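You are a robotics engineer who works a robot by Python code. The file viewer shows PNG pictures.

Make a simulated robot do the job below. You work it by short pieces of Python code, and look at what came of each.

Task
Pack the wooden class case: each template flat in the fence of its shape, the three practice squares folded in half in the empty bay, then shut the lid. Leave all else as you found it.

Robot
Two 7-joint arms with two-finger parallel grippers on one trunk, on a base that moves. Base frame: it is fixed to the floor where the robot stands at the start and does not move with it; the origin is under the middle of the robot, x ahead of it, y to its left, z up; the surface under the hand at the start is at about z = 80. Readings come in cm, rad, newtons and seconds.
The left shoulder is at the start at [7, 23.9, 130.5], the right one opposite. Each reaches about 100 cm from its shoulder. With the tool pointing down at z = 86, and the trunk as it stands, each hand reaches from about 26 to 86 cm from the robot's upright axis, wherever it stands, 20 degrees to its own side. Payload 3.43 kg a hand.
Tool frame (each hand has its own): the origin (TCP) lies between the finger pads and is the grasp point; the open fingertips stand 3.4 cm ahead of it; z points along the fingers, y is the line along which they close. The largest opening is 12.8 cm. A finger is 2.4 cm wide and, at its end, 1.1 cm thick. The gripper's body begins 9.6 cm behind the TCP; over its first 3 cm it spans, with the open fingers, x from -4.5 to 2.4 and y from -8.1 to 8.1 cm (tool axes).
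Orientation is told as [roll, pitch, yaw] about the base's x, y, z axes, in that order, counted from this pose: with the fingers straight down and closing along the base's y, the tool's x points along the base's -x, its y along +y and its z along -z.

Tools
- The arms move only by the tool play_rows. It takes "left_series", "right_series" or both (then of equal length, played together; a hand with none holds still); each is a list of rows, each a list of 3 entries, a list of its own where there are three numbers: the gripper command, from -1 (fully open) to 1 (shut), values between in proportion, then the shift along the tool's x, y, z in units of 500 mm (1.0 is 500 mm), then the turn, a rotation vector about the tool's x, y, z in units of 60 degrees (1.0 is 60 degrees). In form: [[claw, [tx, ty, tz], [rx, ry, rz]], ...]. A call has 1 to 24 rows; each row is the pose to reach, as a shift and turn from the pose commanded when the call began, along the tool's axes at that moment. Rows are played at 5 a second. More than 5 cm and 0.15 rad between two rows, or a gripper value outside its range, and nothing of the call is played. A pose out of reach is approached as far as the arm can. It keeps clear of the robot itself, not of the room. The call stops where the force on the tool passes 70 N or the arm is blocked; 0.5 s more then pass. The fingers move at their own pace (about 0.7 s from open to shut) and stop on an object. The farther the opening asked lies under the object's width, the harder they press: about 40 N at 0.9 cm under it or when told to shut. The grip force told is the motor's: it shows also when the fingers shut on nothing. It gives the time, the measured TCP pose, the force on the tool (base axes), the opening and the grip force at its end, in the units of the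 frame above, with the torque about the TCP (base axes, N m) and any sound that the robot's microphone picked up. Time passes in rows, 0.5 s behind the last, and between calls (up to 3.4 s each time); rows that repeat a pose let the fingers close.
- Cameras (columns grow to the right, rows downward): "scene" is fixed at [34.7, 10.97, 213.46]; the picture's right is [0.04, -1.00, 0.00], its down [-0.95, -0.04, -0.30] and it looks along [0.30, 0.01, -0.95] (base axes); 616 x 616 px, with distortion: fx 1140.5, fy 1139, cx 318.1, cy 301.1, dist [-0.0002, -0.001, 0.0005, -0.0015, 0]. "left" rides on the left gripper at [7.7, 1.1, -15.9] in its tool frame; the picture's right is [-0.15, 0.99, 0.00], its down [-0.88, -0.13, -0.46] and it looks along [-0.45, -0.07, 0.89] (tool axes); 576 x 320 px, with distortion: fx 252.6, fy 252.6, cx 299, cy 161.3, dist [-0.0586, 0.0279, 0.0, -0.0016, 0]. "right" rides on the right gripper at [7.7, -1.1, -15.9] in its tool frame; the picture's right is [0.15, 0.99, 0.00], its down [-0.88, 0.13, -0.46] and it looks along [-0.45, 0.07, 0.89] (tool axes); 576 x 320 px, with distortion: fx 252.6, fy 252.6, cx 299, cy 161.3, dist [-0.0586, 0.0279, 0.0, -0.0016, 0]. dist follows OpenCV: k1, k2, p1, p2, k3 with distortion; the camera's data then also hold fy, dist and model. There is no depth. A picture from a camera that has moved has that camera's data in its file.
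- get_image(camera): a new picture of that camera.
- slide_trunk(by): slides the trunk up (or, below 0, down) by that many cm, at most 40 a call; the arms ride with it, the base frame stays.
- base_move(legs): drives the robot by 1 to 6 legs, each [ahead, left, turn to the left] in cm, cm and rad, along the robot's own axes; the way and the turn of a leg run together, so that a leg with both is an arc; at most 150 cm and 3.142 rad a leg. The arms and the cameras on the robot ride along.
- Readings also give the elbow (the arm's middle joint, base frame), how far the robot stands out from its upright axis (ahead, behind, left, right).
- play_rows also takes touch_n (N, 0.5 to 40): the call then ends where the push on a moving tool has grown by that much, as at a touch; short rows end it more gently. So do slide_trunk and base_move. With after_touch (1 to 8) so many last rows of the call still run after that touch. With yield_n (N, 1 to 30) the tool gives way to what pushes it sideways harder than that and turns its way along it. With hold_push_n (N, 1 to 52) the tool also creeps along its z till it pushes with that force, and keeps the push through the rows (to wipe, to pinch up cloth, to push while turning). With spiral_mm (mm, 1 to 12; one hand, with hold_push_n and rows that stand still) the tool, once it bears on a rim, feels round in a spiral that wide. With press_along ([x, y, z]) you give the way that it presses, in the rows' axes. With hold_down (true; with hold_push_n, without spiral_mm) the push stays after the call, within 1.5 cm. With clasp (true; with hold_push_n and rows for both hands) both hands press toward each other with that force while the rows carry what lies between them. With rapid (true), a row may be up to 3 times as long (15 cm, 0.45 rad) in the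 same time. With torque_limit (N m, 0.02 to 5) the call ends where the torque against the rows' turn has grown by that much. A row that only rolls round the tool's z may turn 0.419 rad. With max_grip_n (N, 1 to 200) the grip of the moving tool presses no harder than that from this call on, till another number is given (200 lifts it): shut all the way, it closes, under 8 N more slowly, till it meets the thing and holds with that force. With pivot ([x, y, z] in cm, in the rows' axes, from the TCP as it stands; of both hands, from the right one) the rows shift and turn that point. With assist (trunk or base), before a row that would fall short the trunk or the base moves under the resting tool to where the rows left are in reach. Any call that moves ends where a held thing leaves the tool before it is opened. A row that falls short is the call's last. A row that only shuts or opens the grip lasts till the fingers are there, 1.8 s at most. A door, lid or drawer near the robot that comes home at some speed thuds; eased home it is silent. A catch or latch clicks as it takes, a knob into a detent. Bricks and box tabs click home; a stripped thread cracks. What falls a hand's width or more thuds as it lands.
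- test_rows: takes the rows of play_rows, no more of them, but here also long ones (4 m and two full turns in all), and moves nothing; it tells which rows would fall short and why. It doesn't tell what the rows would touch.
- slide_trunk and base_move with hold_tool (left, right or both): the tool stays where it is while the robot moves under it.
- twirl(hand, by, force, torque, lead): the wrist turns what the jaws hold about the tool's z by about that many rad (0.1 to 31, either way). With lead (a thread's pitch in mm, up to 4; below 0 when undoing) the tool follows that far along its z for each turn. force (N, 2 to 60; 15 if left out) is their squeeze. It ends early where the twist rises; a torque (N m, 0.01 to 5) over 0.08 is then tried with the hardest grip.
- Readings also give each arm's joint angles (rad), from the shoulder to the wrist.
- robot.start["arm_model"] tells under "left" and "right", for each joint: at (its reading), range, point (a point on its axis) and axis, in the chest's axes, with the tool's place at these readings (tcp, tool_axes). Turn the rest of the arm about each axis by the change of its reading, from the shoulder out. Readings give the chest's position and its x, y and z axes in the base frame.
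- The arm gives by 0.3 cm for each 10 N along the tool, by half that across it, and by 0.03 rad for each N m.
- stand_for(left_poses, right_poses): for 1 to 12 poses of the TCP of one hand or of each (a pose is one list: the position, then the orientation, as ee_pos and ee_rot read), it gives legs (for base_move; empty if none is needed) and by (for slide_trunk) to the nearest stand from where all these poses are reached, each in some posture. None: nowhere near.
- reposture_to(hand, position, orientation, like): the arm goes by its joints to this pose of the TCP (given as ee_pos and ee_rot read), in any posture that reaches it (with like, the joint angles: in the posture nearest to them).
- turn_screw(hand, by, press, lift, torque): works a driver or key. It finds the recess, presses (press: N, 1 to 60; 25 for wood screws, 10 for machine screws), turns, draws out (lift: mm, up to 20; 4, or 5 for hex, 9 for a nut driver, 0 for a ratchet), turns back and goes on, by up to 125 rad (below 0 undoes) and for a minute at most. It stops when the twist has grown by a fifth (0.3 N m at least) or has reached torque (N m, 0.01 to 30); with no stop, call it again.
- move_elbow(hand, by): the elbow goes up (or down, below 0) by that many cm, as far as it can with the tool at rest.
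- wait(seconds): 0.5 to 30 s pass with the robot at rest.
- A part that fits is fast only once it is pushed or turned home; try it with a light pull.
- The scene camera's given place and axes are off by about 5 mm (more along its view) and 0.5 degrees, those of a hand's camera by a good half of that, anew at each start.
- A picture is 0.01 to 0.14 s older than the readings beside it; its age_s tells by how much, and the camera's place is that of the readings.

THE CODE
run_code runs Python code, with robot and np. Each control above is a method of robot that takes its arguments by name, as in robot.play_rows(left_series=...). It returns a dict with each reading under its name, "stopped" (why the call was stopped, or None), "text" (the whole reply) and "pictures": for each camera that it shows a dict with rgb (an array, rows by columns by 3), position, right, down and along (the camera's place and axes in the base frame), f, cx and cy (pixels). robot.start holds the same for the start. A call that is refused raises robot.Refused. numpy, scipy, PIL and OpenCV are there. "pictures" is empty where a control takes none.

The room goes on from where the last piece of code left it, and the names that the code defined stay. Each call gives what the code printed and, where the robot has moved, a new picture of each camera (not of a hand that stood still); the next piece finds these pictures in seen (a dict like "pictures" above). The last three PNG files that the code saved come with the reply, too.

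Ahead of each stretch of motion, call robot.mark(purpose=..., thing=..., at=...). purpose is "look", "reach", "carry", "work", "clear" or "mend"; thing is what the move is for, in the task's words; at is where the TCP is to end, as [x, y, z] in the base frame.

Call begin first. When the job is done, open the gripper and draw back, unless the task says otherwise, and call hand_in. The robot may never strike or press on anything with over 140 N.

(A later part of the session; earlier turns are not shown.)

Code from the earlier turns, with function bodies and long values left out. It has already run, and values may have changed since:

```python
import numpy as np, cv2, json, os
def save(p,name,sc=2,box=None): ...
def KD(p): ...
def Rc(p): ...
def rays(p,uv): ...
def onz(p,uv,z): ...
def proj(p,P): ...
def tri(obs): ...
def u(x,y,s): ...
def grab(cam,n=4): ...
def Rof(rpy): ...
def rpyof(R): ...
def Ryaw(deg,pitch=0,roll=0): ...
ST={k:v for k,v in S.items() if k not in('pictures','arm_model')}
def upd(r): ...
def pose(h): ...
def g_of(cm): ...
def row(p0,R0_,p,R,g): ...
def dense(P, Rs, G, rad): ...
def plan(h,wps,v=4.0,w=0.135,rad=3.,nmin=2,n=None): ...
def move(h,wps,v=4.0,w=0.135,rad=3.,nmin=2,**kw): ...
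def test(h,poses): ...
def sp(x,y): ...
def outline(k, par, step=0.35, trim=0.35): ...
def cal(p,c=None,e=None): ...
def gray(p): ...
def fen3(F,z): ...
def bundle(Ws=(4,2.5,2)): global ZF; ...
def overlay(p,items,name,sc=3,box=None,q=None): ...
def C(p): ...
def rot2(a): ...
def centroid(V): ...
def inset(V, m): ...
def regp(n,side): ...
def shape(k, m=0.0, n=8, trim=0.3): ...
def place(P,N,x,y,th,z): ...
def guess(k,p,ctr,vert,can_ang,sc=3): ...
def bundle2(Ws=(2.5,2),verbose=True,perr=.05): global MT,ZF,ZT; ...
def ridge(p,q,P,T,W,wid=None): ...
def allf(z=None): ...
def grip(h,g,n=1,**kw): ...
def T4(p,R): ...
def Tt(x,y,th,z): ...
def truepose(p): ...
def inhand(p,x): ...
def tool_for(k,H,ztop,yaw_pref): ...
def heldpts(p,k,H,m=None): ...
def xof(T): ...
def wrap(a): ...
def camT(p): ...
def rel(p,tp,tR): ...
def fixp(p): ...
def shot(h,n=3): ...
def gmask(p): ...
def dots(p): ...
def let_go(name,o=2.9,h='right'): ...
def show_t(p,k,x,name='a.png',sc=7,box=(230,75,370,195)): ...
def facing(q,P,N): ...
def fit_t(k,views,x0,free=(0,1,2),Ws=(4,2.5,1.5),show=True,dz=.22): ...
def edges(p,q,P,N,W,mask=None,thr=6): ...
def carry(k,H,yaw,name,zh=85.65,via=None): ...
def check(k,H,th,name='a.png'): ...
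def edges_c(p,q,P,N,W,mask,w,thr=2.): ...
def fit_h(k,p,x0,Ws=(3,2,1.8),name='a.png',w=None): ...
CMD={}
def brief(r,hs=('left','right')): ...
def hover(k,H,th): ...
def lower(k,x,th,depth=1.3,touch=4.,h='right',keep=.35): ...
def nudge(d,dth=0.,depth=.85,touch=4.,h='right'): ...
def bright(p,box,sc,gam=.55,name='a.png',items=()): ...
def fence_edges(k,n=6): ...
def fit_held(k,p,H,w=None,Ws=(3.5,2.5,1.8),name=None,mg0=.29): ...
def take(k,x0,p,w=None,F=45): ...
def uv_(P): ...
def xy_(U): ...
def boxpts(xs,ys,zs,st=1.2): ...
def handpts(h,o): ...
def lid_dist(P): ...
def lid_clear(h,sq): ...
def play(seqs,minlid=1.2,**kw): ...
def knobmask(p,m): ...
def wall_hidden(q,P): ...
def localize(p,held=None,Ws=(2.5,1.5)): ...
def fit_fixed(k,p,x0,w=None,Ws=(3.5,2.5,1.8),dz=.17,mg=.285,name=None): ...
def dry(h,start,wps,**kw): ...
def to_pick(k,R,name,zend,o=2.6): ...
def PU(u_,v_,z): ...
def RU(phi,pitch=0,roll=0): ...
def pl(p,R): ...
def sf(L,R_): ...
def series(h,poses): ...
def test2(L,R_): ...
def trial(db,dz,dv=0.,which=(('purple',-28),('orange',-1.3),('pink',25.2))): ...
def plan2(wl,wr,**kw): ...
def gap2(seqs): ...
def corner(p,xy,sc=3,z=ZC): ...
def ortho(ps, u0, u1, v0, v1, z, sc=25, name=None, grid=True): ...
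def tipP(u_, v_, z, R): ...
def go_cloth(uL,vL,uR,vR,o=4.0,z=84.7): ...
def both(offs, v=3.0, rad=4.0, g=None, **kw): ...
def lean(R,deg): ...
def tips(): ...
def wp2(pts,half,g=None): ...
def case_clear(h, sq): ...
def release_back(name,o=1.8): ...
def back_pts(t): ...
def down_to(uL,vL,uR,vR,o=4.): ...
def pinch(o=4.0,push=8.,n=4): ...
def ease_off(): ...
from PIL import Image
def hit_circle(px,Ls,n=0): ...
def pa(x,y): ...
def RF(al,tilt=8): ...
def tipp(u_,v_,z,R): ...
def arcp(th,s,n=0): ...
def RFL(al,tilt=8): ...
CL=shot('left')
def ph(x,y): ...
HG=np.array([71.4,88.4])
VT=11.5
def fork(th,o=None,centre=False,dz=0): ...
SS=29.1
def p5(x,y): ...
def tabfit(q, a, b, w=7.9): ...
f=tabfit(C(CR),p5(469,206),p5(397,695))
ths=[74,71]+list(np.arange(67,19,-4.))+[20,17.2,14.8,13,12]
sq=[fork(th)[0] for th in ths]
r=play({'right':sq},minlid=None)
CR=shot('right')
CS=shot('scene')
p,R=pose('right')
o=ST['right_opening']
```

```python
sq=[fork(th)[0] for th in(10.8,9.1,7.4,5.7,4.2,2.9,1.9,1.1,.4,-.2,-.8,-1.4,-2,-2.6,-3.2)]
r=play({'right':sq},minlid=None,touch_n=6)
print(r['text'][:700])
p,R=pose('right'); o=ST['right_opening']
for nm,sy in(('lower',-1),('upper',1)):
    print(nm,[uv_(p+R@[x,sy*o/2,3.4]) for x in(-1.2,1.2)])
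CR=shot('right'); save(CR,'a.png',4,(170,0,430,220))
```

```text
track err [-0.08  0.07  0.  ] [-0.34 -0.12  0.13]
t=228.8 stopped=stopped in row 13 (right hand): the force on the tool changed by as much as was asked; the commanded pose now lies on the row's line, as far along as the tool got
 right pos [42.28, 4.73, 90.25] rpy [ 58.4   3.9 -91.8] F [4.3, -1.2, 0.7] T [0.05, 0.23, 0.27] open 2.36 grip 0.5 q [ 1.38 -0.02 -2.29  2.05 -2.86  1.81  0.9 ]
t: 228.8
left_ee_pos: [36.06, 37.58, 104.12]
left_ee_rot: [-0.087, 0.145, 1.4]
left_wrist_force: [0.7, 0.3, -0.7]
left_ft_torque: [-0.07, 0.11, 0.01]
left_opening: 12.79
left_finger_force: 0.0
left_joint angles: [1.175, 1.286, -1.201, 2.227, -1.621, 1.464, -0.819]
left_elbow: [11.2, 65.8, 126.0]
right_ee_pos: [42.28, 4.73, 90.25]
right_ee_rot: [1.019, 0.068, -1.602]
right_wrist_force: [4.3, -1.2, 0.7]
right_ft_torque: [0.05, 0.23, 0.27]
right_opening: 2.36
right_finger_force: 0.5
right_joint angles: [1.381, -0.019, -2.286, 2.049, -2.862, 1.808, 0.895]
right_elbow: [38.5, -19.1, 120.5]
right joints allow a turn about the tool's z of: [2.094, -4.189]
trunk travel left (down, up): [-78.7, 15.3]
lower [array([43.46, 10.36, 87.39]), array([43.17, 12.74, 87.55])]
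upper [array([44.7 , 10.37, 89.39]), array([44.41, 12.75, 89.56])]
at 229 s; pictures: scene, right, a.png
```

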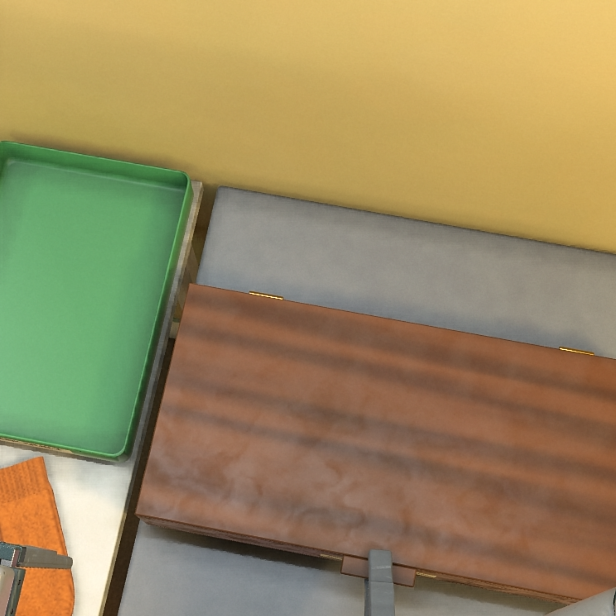

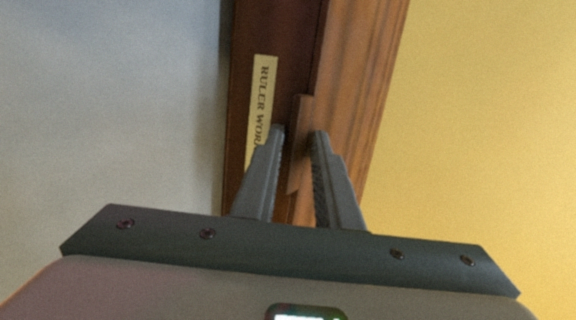

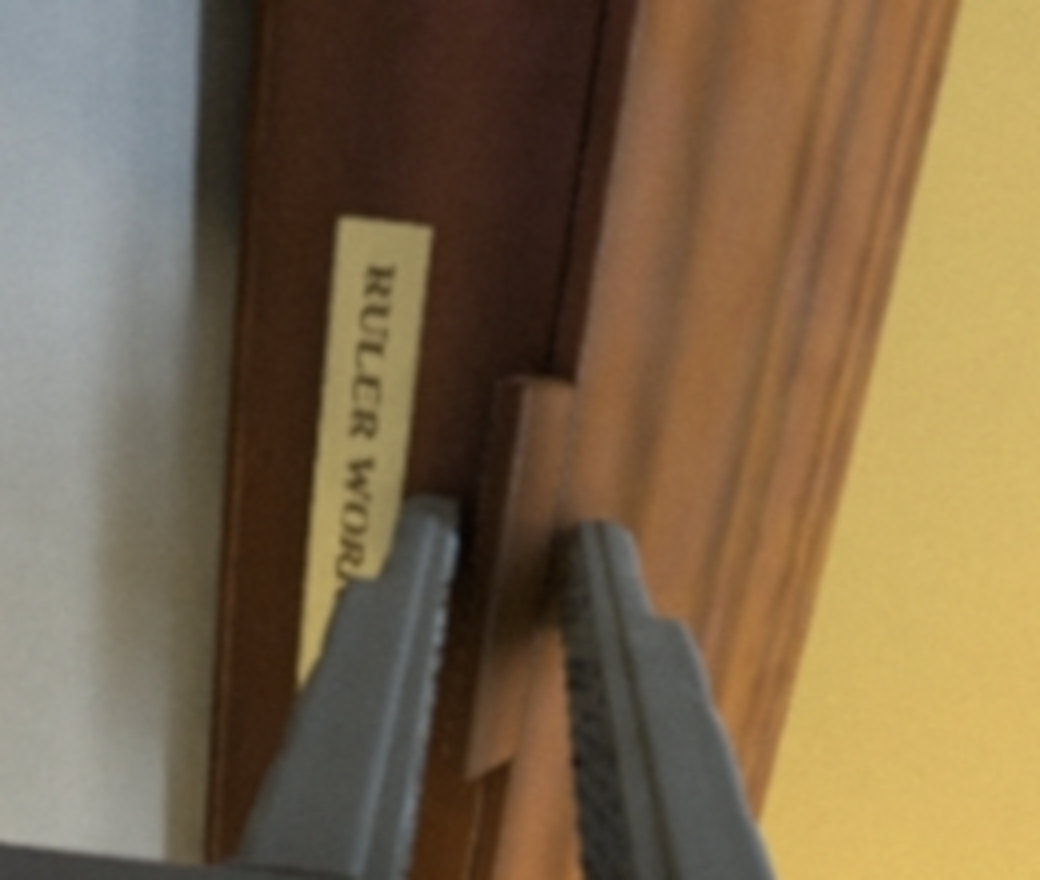

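```python
CMD.clear(); p,R=pose('right'); t=uv_(p+R@[0,0,3.4]); print(t)
w1=(tipp(t[0]-3.4,VT,t[2]+2.0,RF(35)),RF(35),g_of(7.))
w2=(tipp(36,5,95,RF(48)),RF(48),-1.)
w3=(tipp(31,-8,101,RF(72)),RF(72),-1.)
tx=test2(None,[w1[:2],w2[:2],w3[:2]]); print(tx)
assert tx.startswith('every')
robot.mark(purpose='clear',thing='lid',at=[float(v) for v in w3[0]])
r=grip('right',g_of(5.5),n=1)
assert ST['right_opening']>4
sq=plan('right',[w1,w2,w3],v=2.8,rad=2.)
print([np.round(uv_(x[0]+x[1]@[0,-2.75,3.4]),1) for x in sq[:4]])
r=play({'right':sq},minlid=None)
CR=shot('right'); CL=shot('left'); CS=shot('scene')
save(CR,'a.png',2); save(CL,'b.png',4,(0,0,288,170))
```

```text
[43.93 11.55 88.47]
right hand would fall short: row 3 (row 3: joint 4 at its end (1 is at the shoulder); short by 12.4 cm and 0.332 rad; the last pose is in reach with the trunk moved by 15.0 cm; with assist the robot looks for a place from which the rows are in reach)
Traceback (most recent call last):
  File "code100", line 6, in <module>
    assert tx.startswith('every')
           ~~~~~~~~~~~~~^^^^^^^^^
AssertionError
at 229 s; pictures: scene
```

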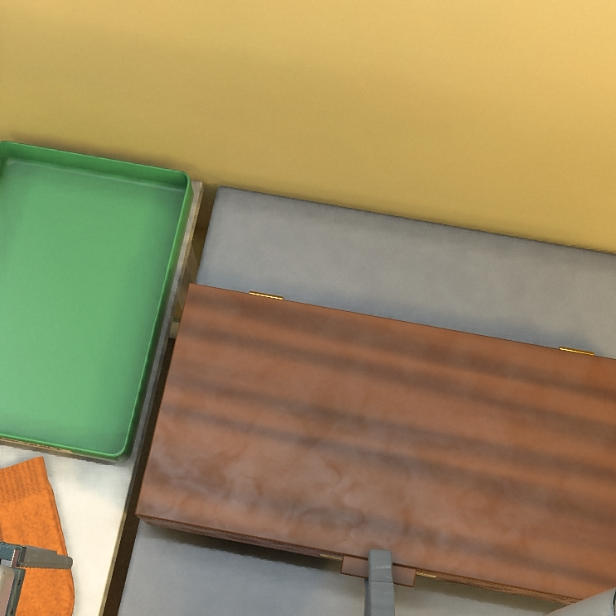

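```python
w2=(tipp(37.5,8,95,RF(52)),RF(52),-1.)
for u3,v3,z3,al in((34,2,101,80),(35,4,101,78),(36,5,101,85)):
    w3=(tipp(u3,v3,z3,RF(al)),RF(al),-1.)
    tx=test2(None,[w1[:2],w2[:2],w3[:2]]); print(u3,tx[:200])
    if tx.startswith('every'): break
assert tx.startswith('every')
robot.mark(purpose='clear',thing='lid',at=[float(v) for v in w3[0]])
r=grip('right',g_of(5.5),n=1)
assert ST['right_opening']>4
sq=plan('right',[w1,w2,w3],v=2.4,rad=1.5)
print([np.round(uv_(x[0]+x[1]@[0,-2.75,3.4]),1) for x in sq[:4]])
r=play({'right':sq},minlid=None)
CR=shot('right'); CL=shot('left'); CS=shot('scene')
save(CR,'a.png',2); save(CL,'b.png',4,(0,0,288,170))
```

```text
34 every row is in reach
t=229.4 stopped=None
 right pos [42.3, 4.71, 90.15] rpy [ 58.3   3.8 -91.8] F [4.7, -1.7, -1.1] T [0.12, 0.26, 0.34] open 5.45 grip 0.2 q [ 1.38 -0.02 -2.29  2.05 -2.86  1.8   0.9 ]
[array([41.4, 11.5, 86.7]), array([39.4, 11.4, 88.1]), array([37.9, 10.4, 89.7]), array([36.6,  9.2, 91.5])]
  track err [-0.05  0.1   0.07] [0.18 0.28 0.08]
t=232.0 stopped=None
 right pos [33.21, -3.46, 104.39] rpy [  9.8   8.  -97.3] F [0.9, 0.0, -0.7] T [0.02, 0.13, 0.04] open 12.75 grip 0.0 q [ 1.71  0.45 -1.83  2.38 -1.86  1.31  0.55]
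at 232 s; pictures: scene, right, a.png, b.png
```

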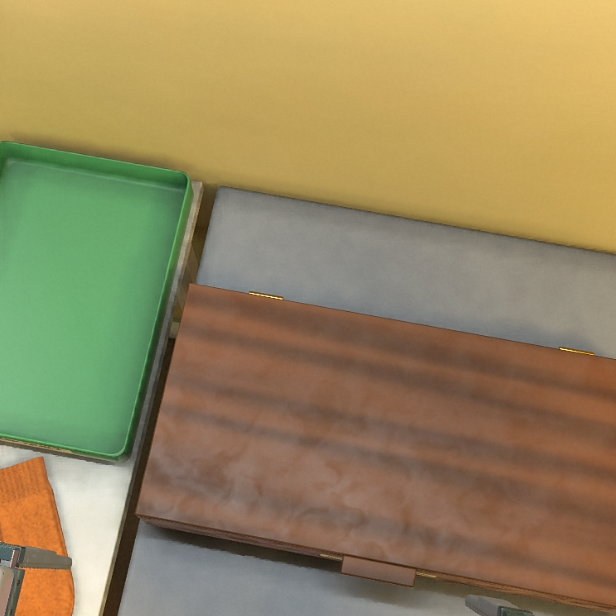

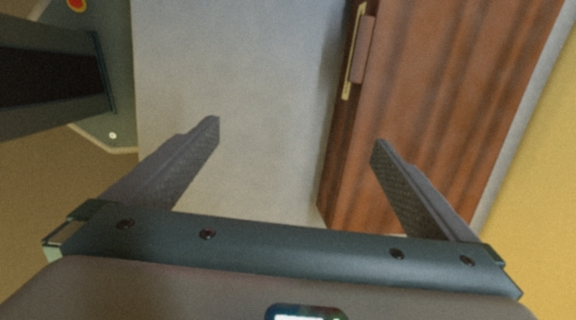

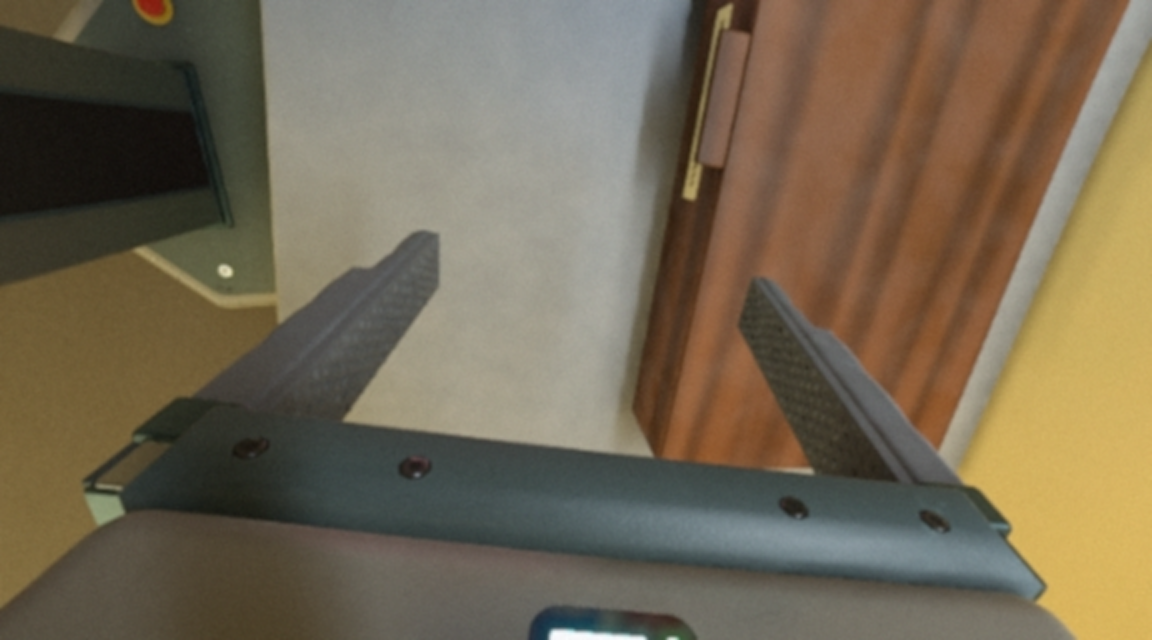

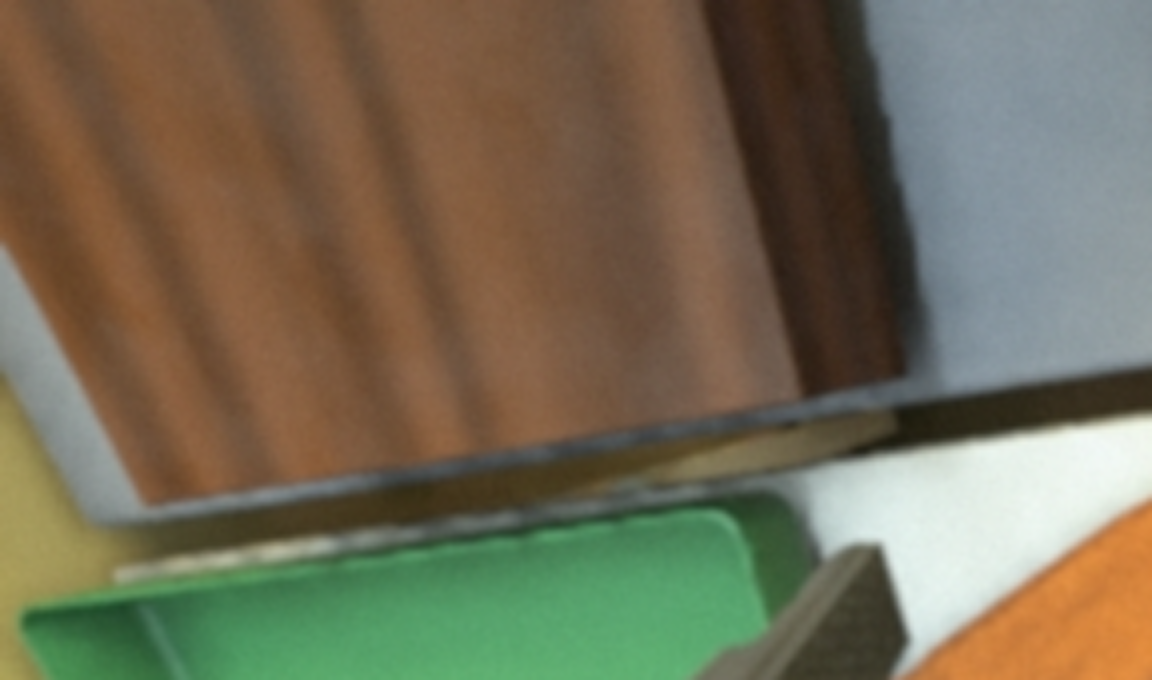

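```python
Image.fromarray(np.hstack([robot.start['pictures']['scene']['rgb'],CS['rgb']])).save('a.png')
```

```text
at 232 s; pictures: a.png
```

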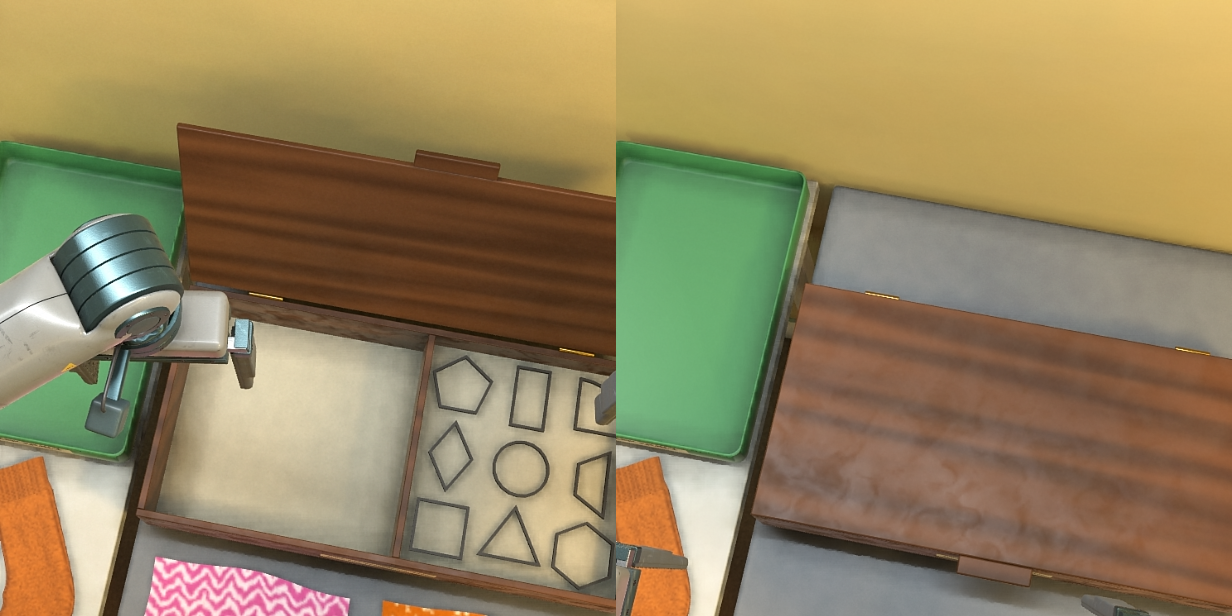

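Request:
hand_in()

```text
Handed in.
```

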